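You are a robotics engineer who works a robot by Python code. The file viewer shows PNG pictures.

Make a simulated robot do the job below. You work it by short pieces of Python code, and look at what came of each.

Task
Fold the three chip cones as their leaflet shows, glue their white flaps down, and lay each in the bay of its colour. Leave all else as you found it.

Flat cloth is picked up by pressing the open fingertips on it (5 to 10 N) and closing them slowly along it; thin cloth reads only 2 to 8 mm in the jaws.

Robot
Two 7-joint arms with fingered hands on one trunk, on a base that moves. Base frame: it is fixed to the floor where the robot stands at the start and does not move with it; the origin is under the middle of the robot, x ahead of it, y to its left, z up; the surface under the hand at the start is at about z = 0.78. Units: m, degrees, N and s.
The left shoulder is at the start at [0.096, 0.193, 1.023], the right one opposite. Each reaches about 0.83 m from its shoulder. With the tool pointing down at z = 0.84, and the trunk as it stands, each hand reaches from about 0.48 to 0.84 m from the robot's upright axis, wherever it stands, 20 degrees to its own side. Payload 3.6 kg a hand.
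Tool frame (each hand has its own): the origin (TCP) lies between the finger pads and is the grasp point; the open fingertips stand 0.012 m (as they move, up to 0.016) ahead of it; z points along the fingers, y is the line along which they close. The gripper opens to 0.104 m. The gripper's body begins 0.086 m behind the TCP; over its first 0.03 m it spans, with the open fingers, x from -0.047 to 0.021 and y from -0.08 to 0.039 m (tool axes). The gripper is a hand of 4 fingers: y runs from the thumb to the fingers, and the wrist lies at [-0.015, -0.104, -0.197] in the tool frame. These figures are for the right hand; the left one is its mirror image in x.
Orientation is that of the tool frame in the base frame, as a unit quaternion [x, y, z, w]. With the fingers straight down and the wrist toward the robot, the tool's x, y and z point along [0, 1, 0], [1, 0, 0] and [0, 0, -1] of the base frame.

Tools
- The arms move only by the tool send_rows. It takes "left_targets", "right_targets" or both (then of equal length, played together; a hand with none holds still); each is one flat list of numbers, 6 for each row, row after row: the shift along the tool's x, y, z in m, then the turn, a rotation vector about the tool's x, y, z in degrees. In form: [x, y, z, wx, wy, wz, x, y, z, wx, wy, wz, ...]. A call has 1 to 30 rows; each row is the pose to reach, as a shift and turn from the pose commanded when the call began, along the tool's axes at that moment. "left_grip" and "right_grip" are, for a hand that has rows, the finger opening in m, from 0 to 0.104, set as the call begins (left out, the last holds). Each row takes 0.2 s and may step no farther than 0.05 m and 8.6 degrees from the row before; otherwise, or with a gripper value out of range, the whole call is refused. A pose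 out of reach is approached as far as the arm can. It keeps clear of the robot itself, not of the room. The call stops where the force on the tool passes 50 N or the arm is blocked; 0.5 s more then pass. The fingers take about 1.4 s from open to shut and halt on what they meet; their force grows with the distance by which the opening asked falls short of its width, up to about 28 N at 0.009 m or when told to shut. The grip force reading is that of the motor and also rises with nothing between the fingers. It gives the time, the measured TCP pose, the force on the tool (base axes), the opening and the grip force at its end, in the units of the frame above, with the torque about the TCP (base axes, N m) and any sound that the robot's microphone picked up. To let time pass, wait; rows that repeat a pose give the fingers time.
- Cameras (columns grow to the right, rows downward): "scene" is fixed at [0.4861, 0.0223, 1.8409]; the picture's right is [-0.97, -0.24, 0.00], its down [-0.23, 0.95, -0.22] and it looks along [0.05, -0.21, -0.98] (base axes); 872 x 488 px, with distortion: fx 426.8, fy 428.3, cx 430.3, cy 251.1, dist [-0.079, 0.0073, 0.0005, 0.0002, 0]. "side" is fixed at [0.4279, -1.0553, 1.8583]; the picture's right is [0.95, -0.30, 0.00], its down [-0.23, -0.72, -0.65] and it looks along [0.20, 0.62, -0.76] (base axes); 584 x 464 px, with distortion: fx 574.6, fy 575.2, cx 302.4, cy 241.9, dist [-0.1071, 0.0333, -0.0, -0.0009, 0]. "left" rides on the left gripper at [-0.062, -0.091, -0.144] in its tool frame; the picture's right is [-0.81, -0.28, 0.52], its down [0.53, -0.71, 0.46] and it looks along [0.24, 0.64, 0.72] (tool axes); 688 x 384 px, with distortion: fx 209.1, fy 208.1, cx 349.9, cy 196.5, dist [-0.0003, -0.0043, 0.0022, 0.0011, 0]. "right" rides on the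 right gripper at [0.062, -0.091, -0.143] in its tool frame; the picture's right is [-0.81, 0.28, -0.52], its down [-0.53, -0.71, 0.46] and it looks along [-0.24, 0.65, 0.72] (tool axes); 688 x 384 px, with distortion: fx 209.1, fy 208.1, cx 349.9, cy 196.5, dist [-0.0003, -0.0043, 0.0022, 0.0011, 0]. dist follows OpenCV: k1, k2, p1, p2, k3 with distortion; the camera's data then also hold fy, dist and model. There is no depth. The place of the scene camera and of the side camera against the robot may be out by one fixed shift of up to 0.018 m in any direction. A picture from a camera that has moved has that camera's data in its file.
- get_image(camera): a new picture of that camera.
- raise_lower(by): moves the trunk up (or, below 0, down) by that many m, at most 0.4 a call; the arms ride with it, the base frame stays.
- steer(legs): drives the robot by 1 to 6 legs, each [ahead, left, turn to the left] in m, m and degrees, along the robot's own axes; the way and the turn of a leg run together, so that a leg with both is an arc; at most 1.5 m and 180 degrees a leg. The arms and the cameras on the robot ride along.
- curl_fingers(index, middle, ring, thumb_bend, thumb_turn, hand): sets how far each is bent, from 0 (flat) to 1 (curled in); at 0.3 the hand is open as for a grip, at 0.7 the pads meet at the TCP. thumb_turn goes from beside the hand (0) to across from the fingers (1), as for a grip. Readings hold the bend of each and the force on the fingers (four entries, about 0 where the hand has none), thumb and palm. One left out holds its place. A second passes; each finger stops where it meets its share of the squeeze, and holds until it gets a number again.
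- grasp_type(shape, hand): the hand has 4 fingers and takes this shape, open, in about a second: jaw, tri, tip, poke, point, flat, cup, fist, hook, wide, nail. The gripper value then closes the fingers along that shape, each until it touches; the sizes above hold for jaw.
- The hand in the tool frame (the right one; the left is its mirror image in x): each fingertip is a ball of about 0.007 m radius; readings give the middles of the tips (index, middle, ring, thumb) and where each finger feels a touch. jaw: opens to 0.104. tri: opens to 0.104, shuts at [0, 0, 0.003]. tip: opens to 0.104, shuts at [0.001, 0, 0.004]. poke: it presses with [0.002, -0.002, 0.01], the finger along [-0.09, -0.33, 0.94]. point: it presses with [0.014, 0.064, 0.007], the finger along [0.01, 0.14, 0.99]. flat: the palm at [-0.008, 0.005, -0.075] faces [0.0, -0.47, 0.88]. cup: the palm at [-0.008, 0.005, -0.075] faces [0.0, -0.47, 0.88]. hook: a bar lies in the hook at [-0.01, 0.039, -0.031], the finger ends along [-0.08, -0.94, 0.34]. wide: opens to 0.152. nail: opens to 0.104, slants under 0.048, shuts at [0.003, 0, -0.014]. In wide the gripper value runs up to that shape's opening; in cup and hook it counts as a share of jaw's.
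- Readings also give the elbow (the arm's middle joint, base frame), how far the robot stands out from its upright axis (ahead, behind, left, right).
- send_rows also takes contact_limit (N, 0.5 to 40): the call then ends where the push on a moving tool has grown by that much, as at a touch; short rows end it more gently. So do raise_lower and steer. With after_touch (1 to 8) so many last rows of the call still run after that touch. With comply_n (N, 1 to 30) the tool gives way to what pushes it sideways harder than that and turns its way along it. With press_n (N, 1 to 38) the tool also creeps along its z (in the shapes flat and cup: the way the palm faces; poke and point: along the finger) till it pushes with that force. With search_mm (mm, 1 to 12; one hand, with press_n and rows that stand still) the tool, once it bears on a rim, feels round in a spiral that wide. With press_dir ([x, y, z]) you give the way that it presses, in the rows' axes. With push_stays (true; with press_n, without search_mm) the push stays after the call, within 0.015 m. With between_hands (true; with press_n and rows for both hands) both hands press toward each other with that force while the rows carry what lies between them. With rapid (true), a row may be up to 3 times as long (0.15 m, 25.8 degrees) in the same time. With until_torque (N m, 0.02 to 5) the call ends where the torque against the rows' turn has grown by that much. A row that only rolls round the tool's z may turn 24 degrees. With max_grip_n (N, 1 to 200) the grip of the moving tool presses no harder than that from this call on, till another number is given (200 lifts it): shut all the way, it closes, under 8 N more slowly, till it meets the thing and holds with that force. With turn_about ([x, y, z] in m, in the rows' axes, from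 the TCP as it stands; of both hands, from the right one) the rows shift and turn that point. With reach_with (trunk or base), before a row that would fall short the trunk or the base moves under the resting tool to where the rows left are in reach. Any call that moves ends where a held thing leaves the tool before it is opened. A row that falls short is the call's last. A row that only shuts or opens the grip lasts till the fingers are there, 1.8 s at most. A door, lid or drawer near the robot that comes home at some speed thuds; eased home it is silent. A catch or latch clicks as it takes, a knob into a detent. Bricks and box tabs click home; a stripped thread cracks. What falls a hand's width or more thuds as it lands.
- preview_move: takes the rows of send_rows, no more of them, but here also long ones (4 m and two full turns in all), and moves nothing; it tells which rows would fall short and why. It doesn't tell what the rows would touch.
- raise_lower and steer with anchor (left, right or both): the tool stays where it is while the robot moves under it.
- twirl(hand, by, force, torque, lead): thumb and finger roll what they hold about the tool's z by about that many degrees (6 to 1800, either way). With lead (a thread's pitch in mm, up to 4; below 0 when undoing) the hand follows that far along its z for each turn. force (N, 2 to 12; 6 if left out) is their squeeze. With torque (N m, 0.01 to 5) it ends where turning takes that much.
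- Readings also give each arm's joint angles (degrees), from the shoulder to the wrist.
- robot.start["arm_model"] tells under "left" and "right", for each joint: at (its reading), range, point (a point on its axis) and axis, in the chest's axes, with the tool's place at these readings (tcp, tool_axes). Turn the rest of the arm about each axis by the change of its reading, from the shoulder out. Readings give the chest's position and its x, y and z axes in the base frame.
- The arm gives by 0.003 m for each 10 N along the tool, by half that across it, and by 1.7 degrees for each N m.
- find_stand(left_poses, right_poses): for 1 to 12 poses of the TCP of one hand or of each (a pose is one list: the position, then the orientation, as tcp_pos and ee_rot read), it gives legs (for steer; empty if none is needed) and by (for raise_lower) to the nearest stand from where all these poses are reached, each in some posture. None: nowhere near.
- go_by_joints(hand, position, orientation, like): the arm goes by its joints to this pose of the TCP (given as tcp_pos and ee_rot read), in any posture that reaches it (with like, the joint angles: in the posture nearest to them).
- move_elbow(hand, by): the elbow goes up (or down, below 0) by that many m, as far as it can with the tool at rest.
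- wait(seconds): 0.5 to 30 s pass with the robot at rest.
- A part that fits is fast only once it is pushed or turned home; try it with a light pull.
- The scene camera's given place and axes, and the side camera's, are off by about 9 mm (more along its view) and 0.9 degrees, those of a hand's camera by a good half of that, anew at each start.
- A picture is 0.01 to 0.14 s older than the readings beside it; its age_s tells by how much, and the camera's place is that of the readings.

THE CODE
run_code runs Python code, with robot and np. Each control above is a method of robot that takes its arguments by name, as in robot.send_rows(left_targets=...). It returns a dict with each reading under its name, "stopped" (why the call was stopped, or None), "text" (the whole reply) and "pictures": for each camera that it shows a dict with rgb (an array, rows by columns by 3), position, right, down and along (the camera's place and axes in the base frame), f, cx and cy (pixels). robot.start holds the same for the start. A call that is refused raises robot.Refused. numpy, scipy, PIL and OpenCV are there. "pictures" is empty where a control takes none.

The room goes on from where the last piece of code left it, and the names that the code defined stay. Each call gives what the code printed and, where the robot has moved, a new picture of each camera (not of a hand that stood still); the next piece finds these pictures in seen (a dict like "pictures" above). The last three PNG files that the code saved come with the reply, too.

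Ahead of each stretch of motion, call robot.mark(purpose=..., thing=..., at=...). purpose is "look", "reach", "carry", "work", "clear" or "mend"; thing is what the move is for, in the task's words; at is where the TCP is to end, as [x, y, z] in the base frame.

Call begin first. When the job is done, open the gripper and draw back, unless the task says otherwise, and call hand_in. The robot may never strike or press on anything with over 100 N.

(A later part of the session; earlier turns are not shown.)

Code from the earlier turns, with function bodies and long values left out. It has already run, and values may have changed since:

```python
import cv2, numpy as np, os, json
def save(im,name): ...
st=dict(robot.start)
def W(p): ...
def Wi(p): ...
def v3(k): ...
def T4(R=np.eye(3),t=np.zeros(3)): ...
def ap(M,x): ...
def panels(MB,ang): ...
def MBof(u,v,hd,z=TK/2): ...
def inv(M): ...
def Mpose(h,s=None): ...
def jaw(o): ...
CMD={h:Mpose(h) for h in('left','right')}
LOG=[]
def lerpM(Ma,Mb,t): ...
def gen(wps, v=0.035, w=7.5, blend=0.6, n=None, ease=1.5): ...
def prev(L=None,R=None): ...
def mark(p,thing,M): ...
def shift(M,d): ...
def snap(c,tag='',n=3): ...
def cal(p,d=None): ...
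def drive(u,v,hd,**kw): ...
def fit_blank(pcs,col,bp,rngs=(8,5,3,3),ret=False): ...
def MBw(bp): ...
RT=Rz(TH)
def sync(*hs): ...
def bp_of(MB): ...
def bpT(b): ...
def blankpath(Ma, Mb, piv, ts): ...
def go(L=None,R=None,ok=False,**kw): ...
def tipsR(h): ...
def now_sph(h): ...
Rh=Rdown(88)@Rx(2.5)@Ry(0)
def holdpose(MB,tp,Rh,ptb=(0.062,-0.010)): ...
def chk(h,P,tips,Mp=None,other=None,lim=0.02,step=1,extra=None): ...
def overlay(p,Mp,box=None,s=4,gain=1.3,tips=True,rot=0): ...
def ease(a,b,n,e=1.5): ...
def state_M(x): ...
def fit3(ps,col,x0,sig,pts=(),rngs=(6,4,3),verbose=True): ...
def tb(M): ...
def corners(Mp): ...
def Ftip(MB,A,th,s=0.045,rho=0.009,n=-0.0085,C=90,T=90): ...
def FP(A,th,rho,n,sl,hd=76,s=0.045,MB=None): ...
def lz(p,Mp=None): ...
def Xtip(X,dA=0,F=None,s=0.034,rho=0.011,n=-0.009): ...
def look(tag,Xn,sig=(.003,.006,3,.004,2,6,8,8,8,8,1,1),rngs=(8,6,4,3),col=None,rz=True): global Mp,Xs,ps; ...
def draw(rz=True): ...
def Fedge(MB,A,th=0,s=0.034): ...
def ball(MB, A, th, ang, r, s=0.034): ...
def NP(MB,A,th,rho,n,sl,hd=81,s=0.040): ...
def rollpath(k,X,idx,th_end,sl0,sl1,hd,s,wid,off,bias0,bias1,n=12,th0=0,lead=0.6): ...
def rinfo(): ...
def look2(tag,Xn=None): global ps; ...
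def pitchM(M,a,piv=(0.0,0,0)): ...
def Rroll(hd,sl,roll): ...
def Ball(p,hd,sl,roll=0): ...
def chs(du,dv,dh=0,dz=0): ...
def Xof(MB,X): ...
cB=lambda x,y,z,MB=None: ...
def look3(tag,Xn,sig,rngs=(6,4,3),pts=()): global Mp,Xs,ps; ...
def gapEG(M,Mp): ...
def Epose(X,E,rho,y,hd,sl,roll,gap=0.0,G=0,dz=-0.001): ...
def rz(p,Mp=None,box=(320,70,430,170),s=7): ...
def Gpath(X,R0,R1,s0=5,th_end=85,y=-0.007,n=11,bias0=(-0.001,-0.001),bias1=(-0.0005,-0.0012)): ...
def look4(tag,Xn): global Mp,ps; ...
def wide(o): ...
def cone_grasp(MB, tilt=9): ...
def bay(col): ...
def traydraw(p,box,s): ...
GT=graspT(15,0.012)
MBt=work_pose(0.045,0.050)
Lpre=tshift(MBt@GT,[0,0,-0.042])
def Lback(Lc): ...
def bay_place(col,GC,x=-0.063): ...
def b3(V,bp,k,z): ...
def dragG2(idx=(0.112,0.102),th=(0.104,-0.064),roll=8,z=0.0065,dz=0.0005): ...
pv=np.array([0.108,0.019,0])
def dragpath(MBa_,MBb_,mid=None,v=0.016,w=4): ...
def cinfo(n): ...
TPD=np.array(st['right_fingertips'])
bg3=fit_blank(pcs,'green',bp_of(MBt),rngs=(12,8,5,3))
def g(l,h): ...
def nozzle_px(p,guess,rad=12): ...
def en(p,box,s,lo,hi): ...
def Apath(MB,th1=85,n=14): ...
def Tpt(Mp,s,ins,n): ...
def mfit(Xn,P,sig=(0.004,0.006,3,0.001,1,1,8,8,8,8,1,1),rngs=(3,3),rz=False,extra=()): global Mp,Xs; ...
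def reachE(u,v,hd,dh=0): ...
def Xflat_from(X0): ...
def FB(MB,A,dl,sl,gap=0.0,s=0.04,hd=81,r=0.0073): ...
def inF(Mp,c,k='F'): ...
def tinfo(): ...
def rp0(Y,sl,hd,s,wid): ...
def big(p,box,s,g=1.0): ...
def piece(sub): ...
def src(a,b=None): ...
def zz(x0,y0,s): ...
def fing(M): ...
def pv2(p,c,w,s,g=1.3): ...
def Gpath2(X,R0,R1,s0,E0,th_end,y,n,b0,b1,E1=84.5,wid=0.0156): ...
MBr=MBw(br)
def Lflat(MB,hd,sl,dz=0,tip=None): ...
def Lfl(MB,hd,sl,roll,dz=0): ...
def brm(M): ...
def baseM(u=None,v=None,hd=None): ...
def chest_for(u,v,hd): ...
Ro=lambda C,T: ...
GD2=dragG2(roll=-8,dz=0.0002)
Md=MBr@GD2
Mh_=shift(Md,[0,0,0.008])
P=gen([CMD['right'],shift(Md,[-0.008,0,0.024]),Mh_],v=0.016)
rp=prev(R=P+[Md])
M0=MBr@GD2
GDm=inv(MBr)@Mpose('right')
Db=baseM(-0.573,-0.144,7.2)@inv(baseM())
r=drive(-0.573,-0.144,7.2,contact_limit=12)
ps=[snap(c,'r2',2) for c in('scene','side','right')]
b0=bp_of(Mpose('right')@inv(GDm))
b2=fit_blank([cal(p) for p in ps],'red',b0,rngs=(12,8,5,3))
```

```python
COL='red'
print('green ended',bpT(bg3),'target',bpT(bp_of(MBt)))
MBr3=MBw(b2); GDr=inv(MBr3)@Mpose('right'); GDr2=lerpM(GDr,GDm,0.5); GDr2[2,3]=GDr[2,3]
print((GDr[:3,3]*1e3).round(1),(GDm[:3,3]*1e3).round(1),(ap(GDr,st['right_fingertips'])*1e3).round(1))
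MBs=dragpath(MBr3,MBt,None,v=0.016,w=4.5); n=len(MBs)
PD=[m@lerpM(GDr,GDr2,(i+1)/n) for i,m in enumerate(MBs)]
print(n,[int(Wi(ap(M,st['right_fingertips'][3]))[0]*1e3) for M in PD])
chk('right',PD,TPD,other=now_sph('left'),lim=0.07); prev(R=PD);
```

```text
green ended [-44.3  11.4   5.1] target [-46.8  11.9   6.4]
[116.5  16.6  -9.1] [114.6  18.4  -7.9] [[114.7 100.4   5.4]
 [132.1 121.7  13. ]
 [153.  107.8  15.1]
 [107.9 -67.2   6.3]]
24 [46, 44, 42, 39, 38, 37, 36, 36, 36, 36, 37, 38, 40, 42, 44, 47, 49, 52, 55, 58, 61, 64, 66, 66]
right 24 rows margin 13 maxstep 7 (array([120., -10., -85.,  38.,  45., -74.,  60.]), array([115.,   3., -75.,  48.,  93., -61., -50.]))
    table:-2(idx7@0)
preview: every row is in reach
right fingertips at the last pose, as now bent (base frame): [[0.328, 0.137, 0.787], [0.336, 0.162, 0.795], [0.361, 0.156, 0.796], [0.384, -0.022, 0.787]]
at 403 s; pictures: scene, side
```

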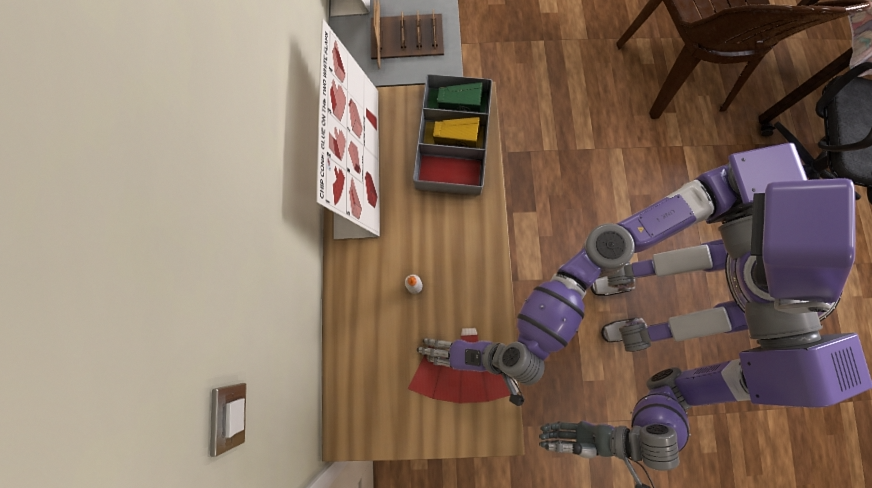

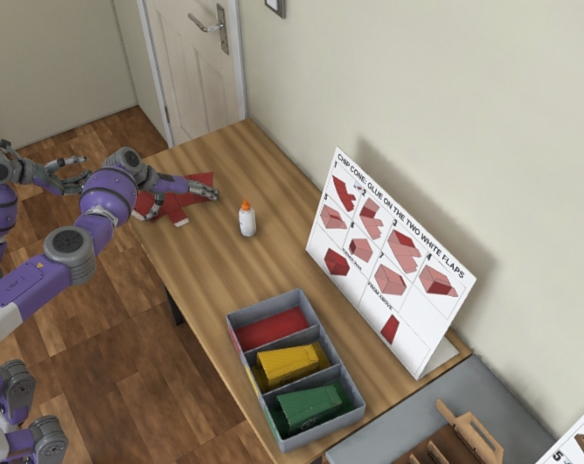

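```python
mark('carry','red chip cone',PD[-1])
r=go(R=PD,press_n=5)
ps=[snap(c,'r3') for c in ('scene','side','left','right')]
br3=fit_blank([cal(p) for p in (ps[0],ps[1],ps[3])],'red',bp_of(MBt),rngs=(12,8,5,3))
print(bpT(br3),bpT(bp_of(MBt)))
Mp=panels(MBw(br3),{})
save(overlay(ps[0],Mp,box=(400,280,640,480),s=4),'a.png')
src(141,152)
```

```text
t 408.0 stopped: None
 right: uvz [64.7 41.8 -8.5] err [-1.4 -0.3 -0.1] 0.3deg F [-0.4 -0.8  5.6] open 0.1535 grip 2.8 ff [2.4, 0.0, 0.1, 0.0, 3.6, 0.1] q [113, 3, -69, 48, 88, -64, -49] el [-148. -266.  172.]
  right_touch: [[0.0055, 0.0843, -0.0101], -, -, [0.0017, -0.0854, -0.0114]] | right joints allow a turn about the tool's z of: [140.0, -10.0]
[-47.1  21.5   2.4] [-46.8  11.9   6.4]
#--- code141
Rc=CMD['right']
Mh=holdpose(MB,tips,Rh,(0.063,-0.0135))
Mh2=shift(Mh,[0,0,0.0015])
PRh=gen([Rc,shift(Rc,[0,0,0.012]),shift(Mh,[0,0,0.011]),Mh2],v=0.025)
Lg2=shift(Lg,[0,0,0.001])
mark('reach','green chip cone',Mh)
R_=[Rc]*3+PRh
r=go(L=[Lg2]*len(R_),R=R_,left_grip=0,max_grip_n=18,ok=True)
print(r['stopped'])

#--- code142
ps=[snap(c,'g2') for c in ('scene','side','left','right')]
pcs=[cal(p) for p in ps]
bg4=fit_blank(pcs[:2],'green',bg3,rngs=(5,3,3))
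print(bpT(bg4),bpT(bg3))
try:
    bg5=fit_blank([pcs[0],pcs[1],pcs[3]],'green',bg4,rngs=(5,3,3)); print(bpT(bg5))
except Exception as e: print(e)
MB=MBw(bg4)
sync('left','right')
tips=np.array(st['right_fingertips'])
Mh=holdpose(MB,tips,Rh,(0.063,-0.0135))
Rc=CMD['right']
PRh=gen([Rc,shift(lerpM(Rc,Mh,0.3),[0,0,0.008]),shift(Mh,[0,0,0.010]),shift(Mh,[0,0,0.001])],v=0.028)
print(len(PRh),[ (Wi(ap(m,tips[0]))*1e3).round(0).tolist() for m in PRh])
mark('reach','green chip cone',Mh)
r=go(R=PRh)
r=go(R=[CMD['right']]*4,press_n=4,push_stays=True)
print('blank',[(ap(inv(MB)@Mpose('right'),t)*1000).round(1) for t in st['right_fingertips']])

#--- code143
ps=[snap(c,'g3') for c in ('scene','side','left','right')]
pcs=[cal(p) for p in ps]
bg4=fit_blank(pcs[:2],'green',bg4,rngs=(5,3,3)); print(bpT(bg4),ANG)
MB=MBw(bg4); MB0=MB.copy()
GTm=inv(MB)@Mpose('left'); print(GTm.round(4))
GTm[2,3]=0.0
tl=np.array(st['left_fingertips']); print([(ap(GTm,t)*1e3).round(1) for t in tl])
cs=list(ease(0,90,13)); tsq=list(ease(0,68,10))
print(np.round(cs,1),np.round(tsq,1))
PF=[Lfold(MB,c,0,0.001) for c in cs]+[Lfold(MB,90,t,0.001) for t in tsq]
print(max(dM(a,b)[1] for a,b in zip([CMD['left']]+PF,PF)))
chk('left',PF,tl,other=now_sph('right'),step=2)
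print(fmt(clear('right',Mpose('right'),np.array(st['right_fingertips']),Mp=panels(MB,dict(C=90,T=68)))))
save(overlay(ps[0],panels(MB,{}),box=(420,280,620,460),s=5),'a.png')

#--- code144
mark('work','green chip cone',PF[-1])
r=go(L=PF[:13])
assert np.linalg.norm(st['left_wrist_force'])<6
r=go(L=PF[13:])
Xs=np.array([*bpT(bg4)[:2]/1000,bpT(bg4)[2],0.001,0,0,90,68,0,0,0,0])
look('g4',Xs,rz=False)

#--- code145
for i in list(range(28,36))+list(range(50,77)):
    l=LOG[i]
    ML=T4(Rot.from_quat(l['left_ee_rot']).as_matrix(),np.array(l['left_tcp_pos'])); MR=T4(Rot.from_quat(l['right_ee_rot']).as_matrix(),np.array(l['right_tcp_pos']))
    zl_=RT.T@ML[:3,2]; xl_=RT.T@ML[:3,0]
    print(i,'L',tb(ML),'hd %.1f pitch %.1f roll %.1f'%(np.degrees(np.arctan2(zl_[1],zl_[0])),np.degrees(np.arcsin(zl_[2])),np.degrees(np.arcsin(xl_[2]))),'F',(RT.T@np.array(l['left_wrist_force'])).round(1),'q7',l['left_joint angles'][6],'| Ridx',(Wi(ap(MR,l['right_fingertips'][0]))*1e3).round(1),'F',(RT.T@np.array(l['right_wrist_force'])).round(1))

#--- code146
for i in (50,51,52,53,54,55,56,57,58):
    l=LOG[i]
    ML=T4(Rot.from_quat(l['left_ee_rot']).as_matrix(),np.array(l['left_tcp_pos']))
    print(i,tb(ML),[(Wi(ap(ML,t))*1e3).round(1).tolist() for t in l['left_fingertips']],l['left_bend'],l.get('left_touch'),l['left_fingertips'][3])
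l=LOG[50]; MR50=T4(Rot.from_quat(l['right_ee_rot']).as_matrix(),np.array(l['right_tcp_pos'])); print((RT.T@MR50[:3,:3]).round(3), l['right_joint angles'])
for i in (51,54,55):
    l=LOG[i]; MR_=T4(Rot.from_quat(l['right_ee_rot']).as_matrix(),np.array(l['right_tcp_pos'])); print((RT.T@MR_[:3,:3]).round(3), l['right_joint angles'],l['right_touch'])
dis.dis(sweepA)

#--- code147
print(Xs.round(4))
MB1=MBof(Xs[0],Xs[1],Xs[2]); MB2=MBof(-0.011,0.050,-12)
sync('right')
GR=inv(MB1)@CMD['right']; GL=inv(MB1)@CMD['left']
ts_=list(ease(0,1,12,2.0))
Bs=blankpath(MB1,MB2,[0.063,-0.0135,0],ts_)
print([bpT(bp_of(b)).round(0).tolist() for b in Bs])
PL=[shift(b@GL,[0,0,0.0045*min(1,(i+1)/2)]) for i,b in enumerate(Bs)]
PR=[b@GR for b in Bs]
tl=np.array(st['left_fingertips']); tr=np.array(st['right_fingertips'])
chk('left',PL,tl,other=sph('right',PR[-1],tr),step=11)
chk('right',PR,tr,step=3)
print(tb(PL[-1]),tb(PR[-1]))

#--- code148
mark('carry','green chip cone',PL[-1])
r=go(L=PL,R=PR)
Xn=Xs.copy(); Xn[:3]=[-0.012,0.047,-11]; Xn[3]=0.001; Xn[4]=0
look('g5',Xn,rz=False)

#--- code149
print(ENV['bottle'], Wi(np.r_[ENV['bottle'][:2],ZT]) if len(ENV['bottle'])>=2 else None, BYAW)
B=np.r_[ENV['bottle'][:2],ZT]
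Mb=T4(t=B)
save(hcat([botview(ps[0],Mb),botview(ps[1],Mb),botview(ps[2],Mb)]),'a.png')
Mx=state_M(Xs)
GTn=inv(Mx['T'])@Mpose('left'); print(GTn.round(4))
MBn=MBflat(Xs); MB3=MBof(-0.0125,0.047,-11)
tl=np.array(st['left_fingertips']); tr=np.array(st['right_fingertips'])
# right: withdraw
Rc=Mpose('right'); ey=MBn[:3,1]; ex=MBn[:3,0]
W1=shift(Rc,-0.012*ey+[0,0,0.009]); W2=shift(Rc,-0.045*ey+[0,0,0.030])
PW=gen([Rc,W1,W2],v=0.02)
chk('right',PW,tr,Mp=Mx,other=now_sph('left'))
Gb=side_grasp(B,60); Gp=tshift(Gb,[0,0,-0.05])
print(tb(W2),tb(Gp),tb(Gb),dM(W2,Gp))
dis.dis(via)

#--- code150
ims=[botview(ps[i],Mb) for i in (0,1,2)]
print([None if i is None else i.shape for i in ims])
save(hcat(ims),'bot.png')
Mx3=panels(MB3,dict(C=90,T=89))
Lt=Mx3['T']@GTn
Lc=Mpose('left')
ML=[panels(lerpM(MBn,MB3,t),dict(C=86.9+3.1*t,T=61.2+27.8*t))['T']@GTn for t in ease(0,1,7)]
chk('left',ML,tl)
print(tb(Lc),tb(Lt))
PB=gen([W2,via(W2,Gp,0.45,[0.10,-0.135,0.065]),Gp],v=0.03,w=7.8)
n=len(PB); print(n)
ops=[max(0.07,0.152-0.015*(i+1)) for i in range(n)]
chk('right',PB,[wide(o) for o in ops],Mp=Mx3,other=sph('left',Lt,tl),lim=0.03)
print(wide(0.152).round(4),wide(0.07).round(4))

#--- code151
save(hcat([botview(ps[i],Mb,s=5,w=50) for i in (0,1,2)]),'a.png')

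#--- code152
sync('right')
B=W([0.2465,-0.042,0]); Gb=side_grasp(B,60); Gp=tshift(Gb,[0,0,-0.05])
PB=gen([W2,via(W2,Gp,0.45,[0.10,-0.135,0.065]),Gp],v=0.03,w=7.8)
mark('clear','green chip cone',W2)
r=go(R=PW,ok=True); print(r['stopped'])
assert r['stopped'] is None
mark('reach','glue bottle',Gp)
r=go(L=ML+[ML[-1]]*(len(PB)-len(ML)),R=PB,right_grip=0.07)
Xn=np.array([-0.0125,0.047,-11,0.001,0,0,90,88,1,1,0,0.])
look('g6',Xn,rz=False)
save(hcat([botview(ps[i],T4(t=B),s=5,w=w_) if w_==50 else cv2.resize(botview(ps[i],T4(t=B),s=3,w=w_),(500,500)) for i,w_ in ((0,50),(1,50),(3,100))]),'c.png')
at 408 s; pictures: scene, right, left, side, a.png
```

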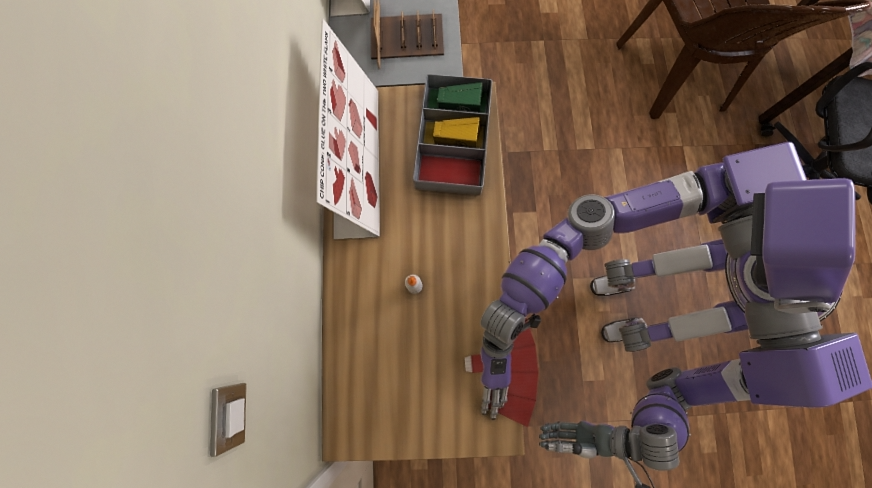

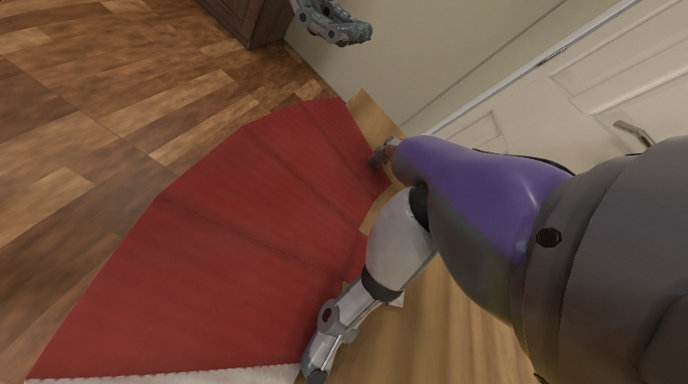

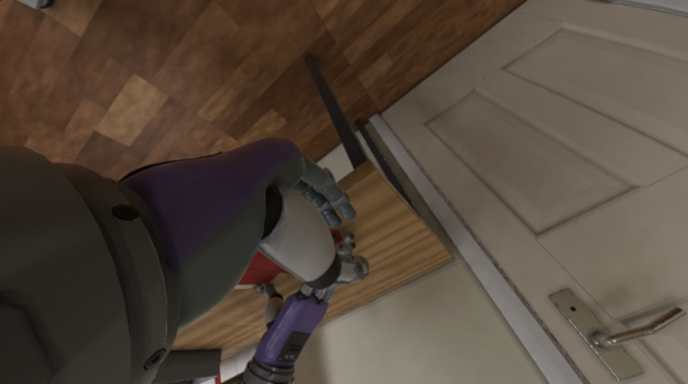

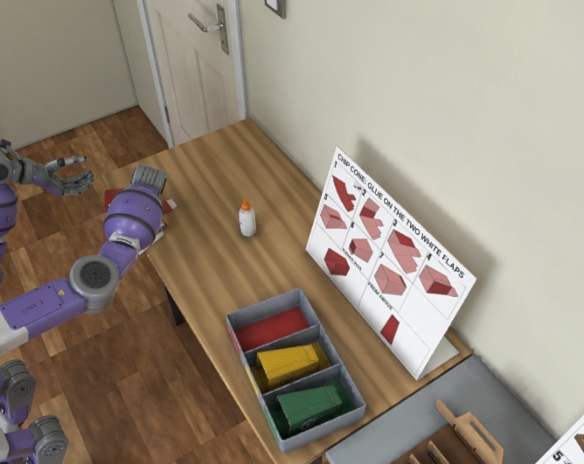

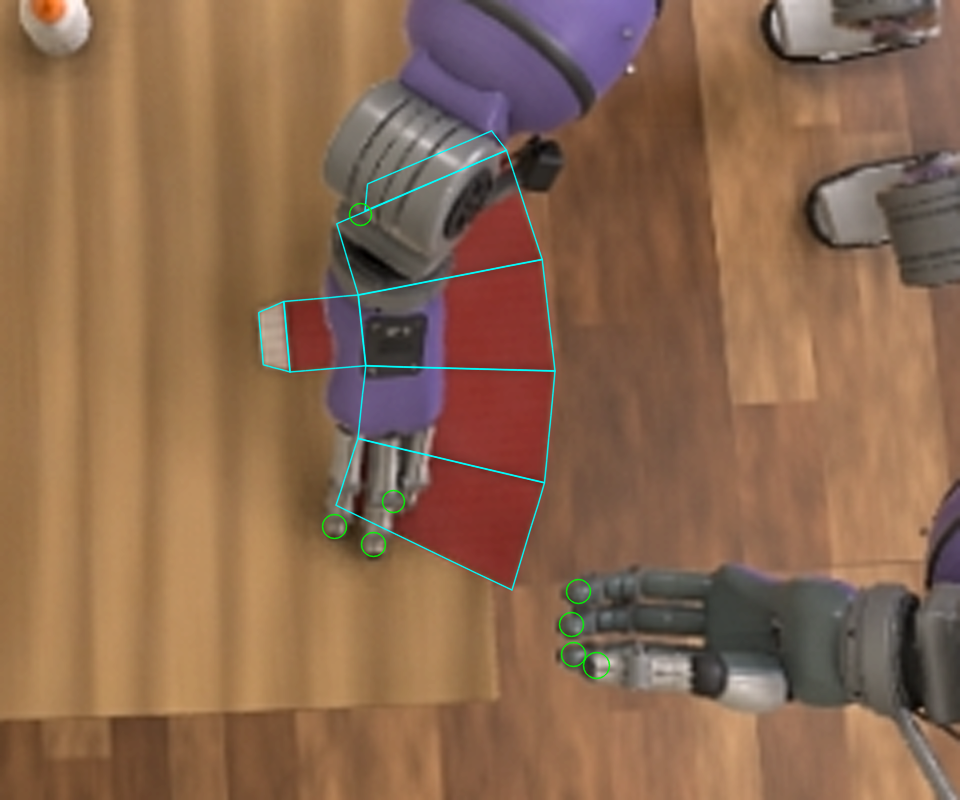

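```python
sync(); MBa=MBw(br3); Gx=inv(MBa)@CMD['right']
MBb=MBof(-0.0468,0.0115,7.0)
PL=gen([CMD['left'],T4(Lpre[:3,:3],W([-0.068,0.175,0.045])),shift(Lpre,[-0.002,0,0])],v=0.016); n=len(PL)
ts=np.r_[ease(0,1,5),np.ones(n-5)]
Bs=blankpath(MBa,MBb,pv,ts); PR=[b@Gx for b in Bs]
chk('left',PL,jaw(0.034),Mp=[panels(b,{}) for b in Bs],other=now_sph('right'),lim=0.03)
mark('reach','red chip cone',MBt@GT)
r=go(L=PL,R=PR)
ps=[snap(c,'r4') for c in ('scene','side','left','right')]
br3=fit_blank([cal(p) for p in (ps[0],ps[1],ps[3])],'red',bp_of(MBt),rngs=(8,5,3)); print(bpT(br3))
MB=MBw(br3); Lg=MB@GT; print(tb(Lg))
save(overlay(ps[0],panels(MB,{}),box=(440,300,600,450),s=5),'a.png')
chk('left',gen([CMD['left'],Lg],v=0.014),tipsR('left'),Mp=panels(MB,{}),other=now_sph('right'));
```

```text
left 9 rows margin 7 maxstep 3 (array([  55.,    0.,   20.,  132.,   19., -101.,  161.]), array([ 37., -10.,  14., 135.,  13., -85., 157.]))
    T:21(mid7@6) C:22(ring7@6)
t 410.1 stopped: None
 left: uvz [-65.5 138.7   1.1] err [ 0.6 -0.8  0.3] 0.1deg F [-0.1  0.1 -0.1] open 0.0333 grip 0.0 ff [0.0, 0.1, 0.0, 0.0, 0.0, 0.0] q [35, -1, 9, 135, 14, -82, 166] el [-483.   63.  -70.]
 right: uvz [63.6 41.7 -8. ] err [0.6 0.9 0.4] 0.6deg F [-0.5 -0.5  5.9] open 0.1539 grip 3.2 ff [2.5, 0.0, 0.0, 0.1, 3.7, 0.1] q [113, 1, -68, 45, 90, -66, -56] el [-151. -260.  176.]
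  right_touch: [[0.0059, 0.0839, -0.0097], -, -, [0.0022, -0.0857, -0.0107]] | left joints allow a turn about the tool's z of: [350.0, -50.0] | right joints allow a turn about the tool's z of: [140.0, -10.0]
[-45.7  16.3   5.3]
[-18.7 141.5   0.6]
left 5 rows margin 9 maxstep 3 (array([ 37.,  -5.,  11., 135.,  14., -83., 162.]), array([ 45.,  -8.,  12., 126.,  12., -83., 157.]))
    C:16(ring7@2) T:16(mid7@2) table:7(idx7@4)
at 410 s; pictures: scene, right, left, side, a.png
```

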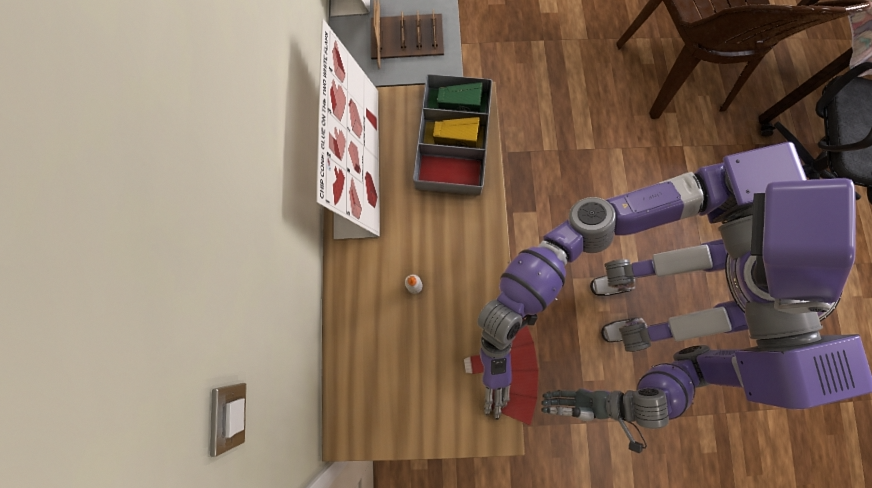

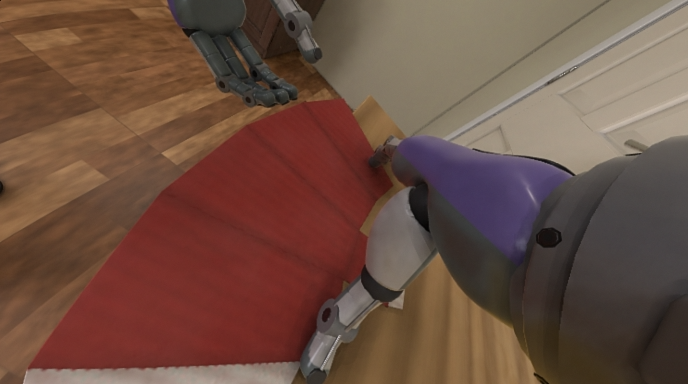

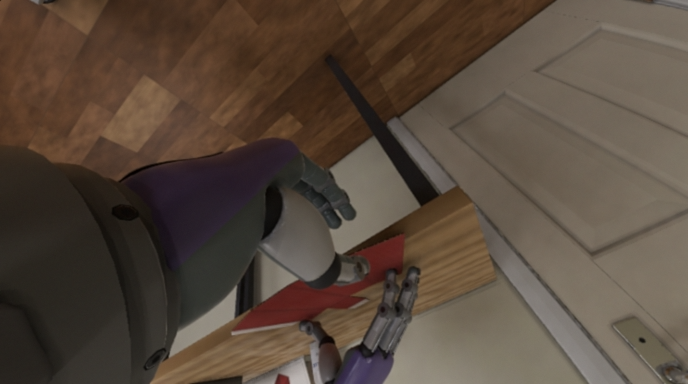

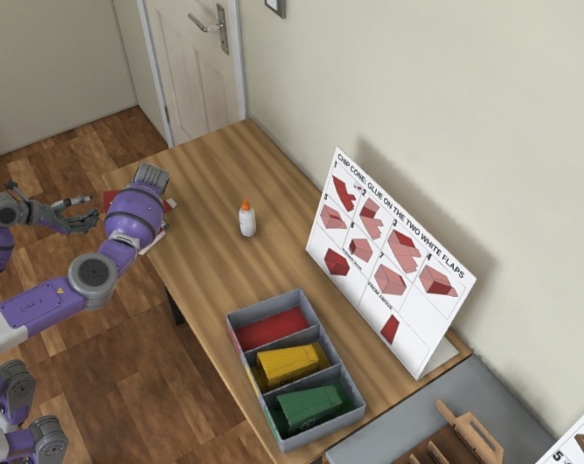

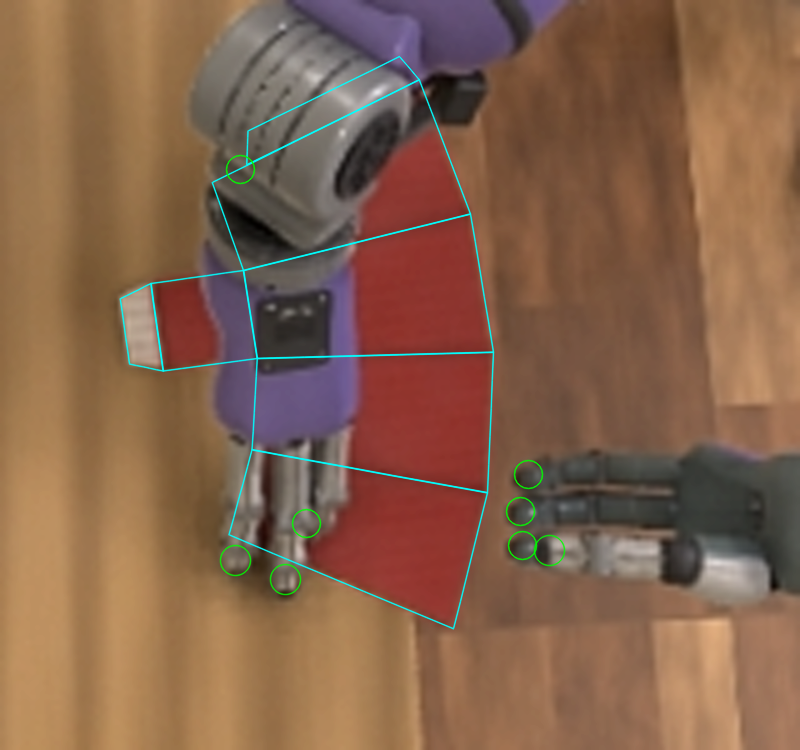

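```python
mark('reach','red chip cone',Lg)
r=go(L=gen([CMD['left'],Lg],v=0.014))
print('left tips in blank',(ap(inv(MB)@Mpose('left'),st['left_fingertips'])*1000).round(1).tolist())
e=(Mpose('left')[:3,3]-Lg[:3,3])@RT; Lg2=shift(Lg,[0,0,float(np.clip(-e[2],-0.0015,0.0015))])
r=go(L=[Lg2]*3,left_grip=0,max_grip_n=18)
tips=np.array(st['right_fingertips']); Rc=CMD['right']; Mh=holdpose(MB,TPD,Rh,(0.063,-0.0135))
PRh=gen([Rc,shift(Rc,[0,0,0.012]),shift(Mh,[0,0,0.011]),shift(Mh,[0,0,0.002])],v=0.025)
mark('reach','red chip cone',Mh)
r=go(R=PRh,ok=True); print(r['stopped'])
```

```text
t 411.5 stopped: None
 left: uvz [-17.9 140.7  -0.3] err [ 0.9 -0.8 -0.9] 0.4deg F [ 0.4 -0.3  0.1] open 0.0333 grip 0.1 ff [0.0, 0.0, 0.1, 0.1, 0.1, 0.0] q [43, -1, 8, 126, 14, -81, 165] el [-439.   71.  -68.]
  right_touch: [[0.0057, 0.0845, -0.0092], -, -, [0.0017, -0.0847, -0.0103]] | left joints allow a turn about the tool's z of: [360.0, -60.0]
left tips in blank [[44.2, 125.9, -25.1], [42.6, 110.0, -24.8], [35.2, 93.2, -25.0], [42.5, 121.0, 24.0]]
t 413.6 stopped: None
 left: uvz [-17.6 140.8   0.1] err [ 1.2 -0.7 -1.4] 0.2deg F [-0.7 -1.6 -0.5] open 0.0 grip 17.8 ff [15.0, 2.7, 2.6, 0.0, 18.8, 0.1] q [43, -1, 8, 126, 14, -81, 165] el [-442.   71.  -66.]
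  left_mean force: [-0.39, -0.51, -0.06] | left_touch: [[-0.009, -0.0001, 0.0052], [0.0102, -0.0002, 0.0023], [0.0279, -0.0005, -0.0005], [-0.0012, -0.0022, 0.0025]] | right_mean force: [-0.08, -0.67, 6.55] | right_touch: [[0.0063, 0.0838, -0.0086], -, -, [0.0013, -0.0847, -0.0108]] | left joints allow a turn about the tool's z of: [360.0, -60.0]
t 414.6 stopped: stopped in row 3 (right hand): the held thing left the tool; the commanded pose is now the measured one
 right: uvz [61.4 33.8 -0.1] err [ 39.7 108.3   0.5] 11.3deg F [0.4 0.1 0. ] open 0.1524 grip 0.1 ff [0.1, 0.1, 0.1, 0.0, 0.0, 0.0] q [113, 4, -67, 50, 89, -67, -53] el [-148. -272.  174.]
  left_touch: [[-0.0041, 0.0004, 0.0053], [0.0099, 0.0008, 0.0025], [0.0271, -0.0004, -0.0003], [0.0004, -0.0025, 0.0029]] | right joints allow a turn about the tool's z of: [150.0, -10.0] | stopped in row 3 (right hand): the held thing left the tool; the commanded pose is now the measured one
stopped in row 3 (right hand): the held thing left the tool; the commanded pose is now the measured one
at 415 s; pictures: scene, right, left, side
```

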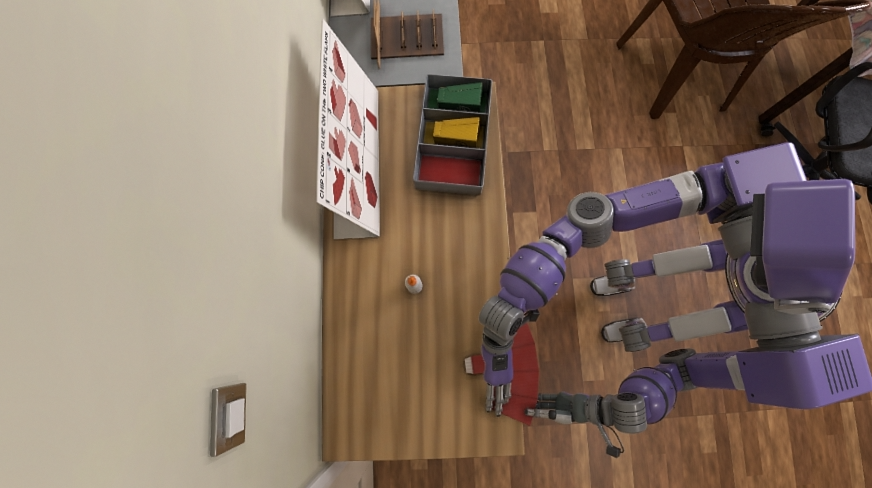

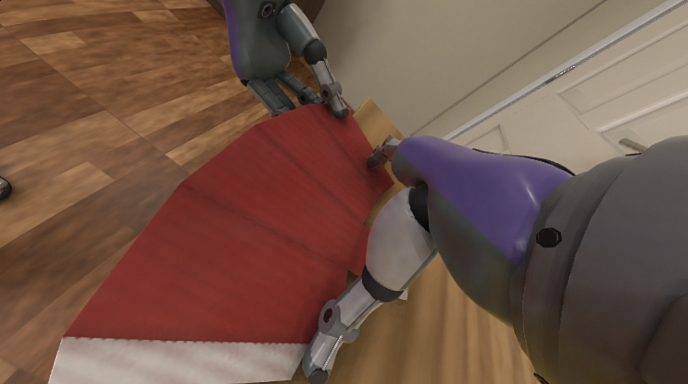

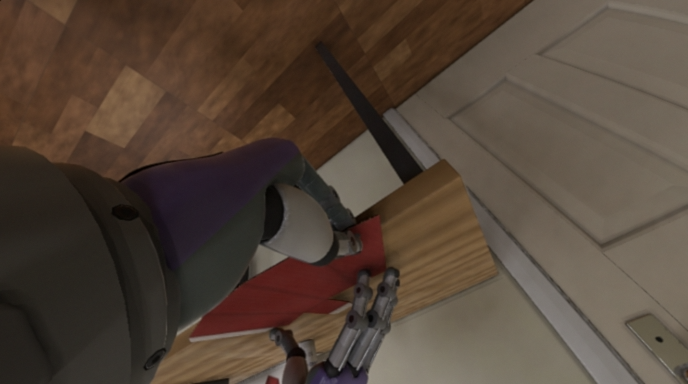

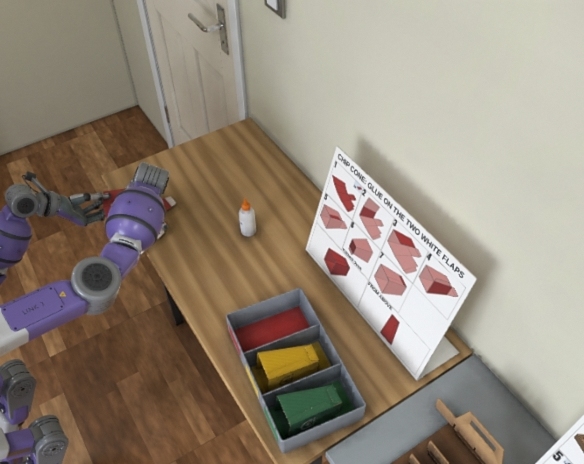

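```python
Xn=np.array([*bpT(br3)[:2]/1000,bpT(br3)[2],0.003,-2,-1,0,0,0,0,0,0.])
ps=[snap(c,'r5') for c in ('scene','side','left','right')]
Xs=fit3(ps,COL,Xn,(.004,.004,3,.006,5,5,1,1,1,1,1,1),rngs=(12,8,5,3)); Mp=state_M(Xs); corners(Mp)
save(np.vstack([overlay(ps[3],Mp,None,2),overlay(ps[2],Mp,None,2)]),'c.png')
print((Wi(ap(Mpose('right'),st['right_fingertips']))*1e3).round(1))
```

```text
fit n 320 u,v,z mm [-45.4  18.7  19.2] hd,pitch,roll [ 4.4  1.  -6.9] {'C': 0.1, 'T': -0.2, 'A': -0.2, 'F': -0.0, 'E': -0.2, 'G': -0.0}
B {'M1': [-42.5, -13.9, 23.2], 'M2': [-47.5, 51.7, 15.2], 'N1': [70.2, 6.3, 19.8], 'N2': [66.7, 47.8, 14.8]}
T {'M3': [-38.7, 116.2, 7.2], 'M4': [-17.1, 177.0, -0.5], 'N3': [72.3, 89.8, 9.6], 'N4': [86.1, 128.1, 4.7]}
A {'M0': [-23.3, -79.5, 30.8], 'N0': [82.3, -36.1, 24.8]}
F {'F0': [-14.7, -91.3, 32.1], 'F1': [62.9, -59.7, 27.7]}
G {'G1': [130.7, 16.3, 18.0], 'G2': [128.3, 46.9, 14.2]}
[[ 45.1 115.6  13.9]
 [ 58.3 140.2  21.5]
 [ 81.3 130.2  23.5]
 [ 67.4 -50.8  15.3]]
at 415 s; pictures: c.png
```

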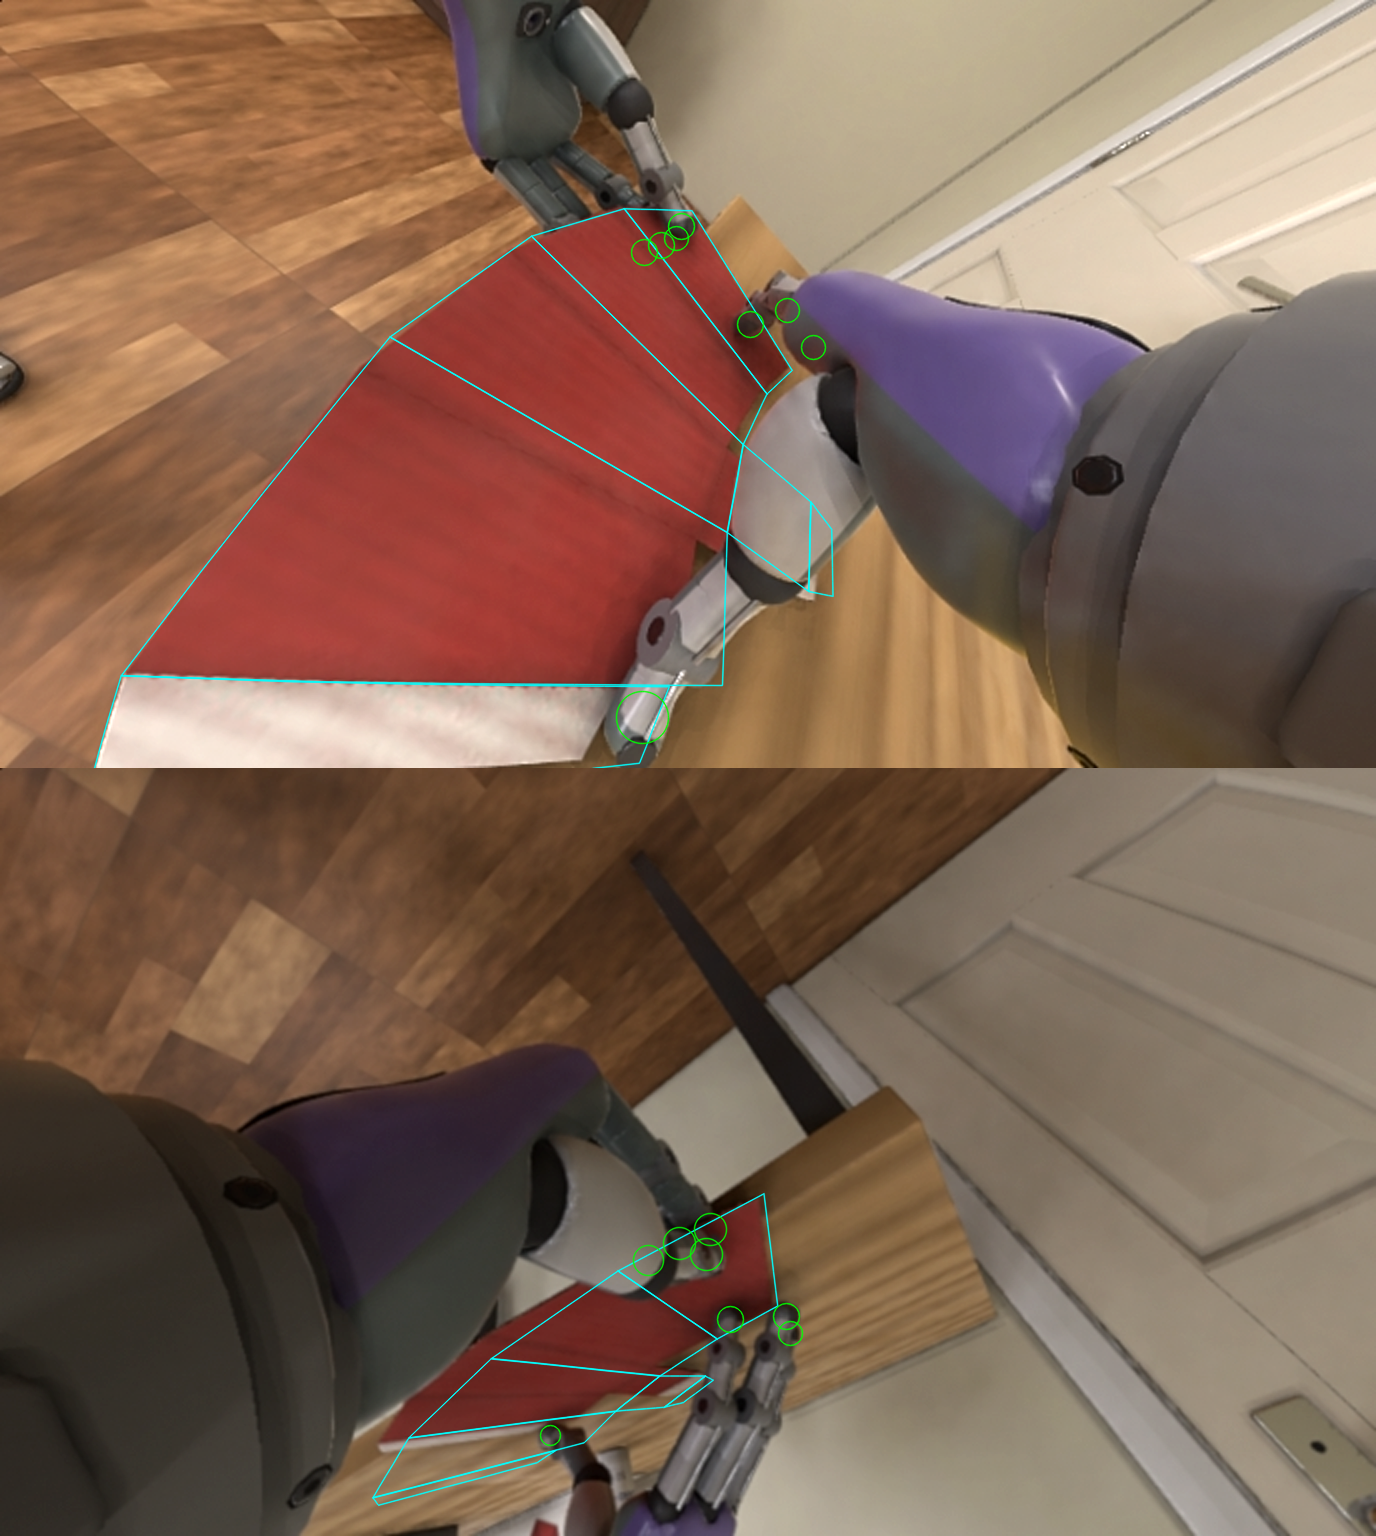

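```python
Xn=np.array([*bpT(br3)[:2]/1000,bpT(br3)[2],0.006,0,-2.4,0,0,0,0,0,0.])
Xs=fit3(ps,COL,Xn,(.003,.003,2,.003,3,2,1,1,1,1,1,1),rngs=(6,5,3)); Mp=state_M(Xs)
sync('right'); MB=MBof(Xs[0],Xs[1],Xs[2]); print(bpT(bp_of(MB)))
if abs(Xs[0]+0.0457)>0.003 or abs(Xs[1]-0.0163)>0.003: MB=MBw(br3)
tips=np.array(st['right_fingertips']); Mh=holdpose(MB,tips,Rh,(0.063,-0.0135)); Rc=CMD['right']
PRh=gen([Rc,shift(lerpM(Rc,Mh,0.25),[0,0,0.012]),shift(Mh,[0,0,0.017]),shift(Mh,[0,0,0.001])],v=0.026)
print(len(PRh),[ (Wi(ap(m,tips[0]))*1e3).round(0).tolist() for m in PRh])
mark('reach','red chip cone',Mh)
r=go(R=PRh)
r=go(R=[CMD['right']]*4,press_n=4,push_stays=True)
print('blank',(ap(inv(MB)@Mpose('right'),st['right_fingertips'])*1000).round(1).tolist())
ps=[snap(c,'r6') for c in ('scene','side','left','right')]
br4=fit_blank([cal(p) for p in (ps[0],ps[1],ps[3])],'red',br3,rngs=(6,4,3)); print(bpT(br4)); MB=MBw(br4)
save(np.vstack([overlay(ps[3],panels(MB,{}),None,2),overlay(ps[2],panels(MB,{}),None,2)]),'c.png')
print((inv(MB)@Mpose('left')).round(4),st['left_finger forces'],st['left_fingertips'])
```

```text
fit n 388 u,v,z mm [-48.4  16.4   6.6] hd,pitch,roll [ 4.4 -1.5 -1.4] {'C': -0.5, 'T': -0.6, 'A': -0.5, 'F': -0.1, 'E': 0.1, 'G': 0.0}
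[-48.4  16.4   4.4]
7 [[43.0, 109.0, 17.0], [37.0, 88.0, 23.0], [32.0, 67.0, 25.0], [26.0, 45.0, 25.0], [20.0, 23.0, 25.0], [16.0, 8.0, 17.0], [16.0, 8.0, 9.0]]
t 416.7 stopped: None
 right: uvz [ 17.5 -77.7  -2.7] err [-1.3 -1.7 -0.5] 0.5deg F [-0.1 -0.2  1.5] open 0.1523 grip 0.9 ff [1.4, 0.0, 0.0, 0.0, 0.0, 0.0] q [108, 25, -67, 77, 90, -71, -36] el [-159. -389.  157.]
  left_touch: [[-0.0049, -0.001, 0.0044], [0.0095, 0.0, 0.0027], [0.0264, -0.0016, -0.0001], [-0.0001, -0.0011, 0.0026]] | right_touch: [[0.0057, 0.0843, -0.0089], -, -, -] | right joints allow a turn about the tool's z of: [190.0, -50.0]
t 417.8 stopped: None
 right: uvz [ 18.  -77.2  -5.1] err [-0.7 -1.3 -2.9] 0.7deg F [-0.  -0.8  3.1] open 0.153 grip 1.8 ff [3.0, 0.0, 0.0, 0.0, 0.0, 0.0] q [108, 25, -67, 77, 90, -71, -36] el [-159. -391.  153.]
  left_mean force: [0.09, 0.39, 0.35] | left_touch: [[-0.0052, 0.0004, 0.0051], [0.0099, 0.0005, 0.0033], [0.0268, -0.0014, -0.0003], [0.0001, -0.0008, 0.0031]] | right_mean force: [0.02, -0.68, 2.15] | right_still pressing with: 4 | right_touch: [[0.0054, 0.084, -0.0101], -, -, -] | right joints allow a turn about the tool's z of: [190.0, -50.0]
blank [[61.8, -13.2, 5.9], [80.1, 6.8, 10.3], [100.7, -7.6, 9.8], [50.2, -182.0, 13.1]]
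[-48.7  17.8   4. ]
[[-0.1282  0.0024  0.9917  0.0393]
 [-0.9917  0.0015 -0.1282  0.1219]
 [-0.0018 -1.      0.0022  0.0001]
 [ 0.      0.      0.      1.    ]] [12.0, 3.8, 2.2, 0.1, 18.1, 0.0] [[-0.005, 0.0042, 0.0051], [0.0103, 0.0048, 0.0025], [0.0263, 0.0044, 0.0004], [0.0002, -0.0062, 0.0031]]
at 418 s; pictures: scene, right, left, side, c.png
```

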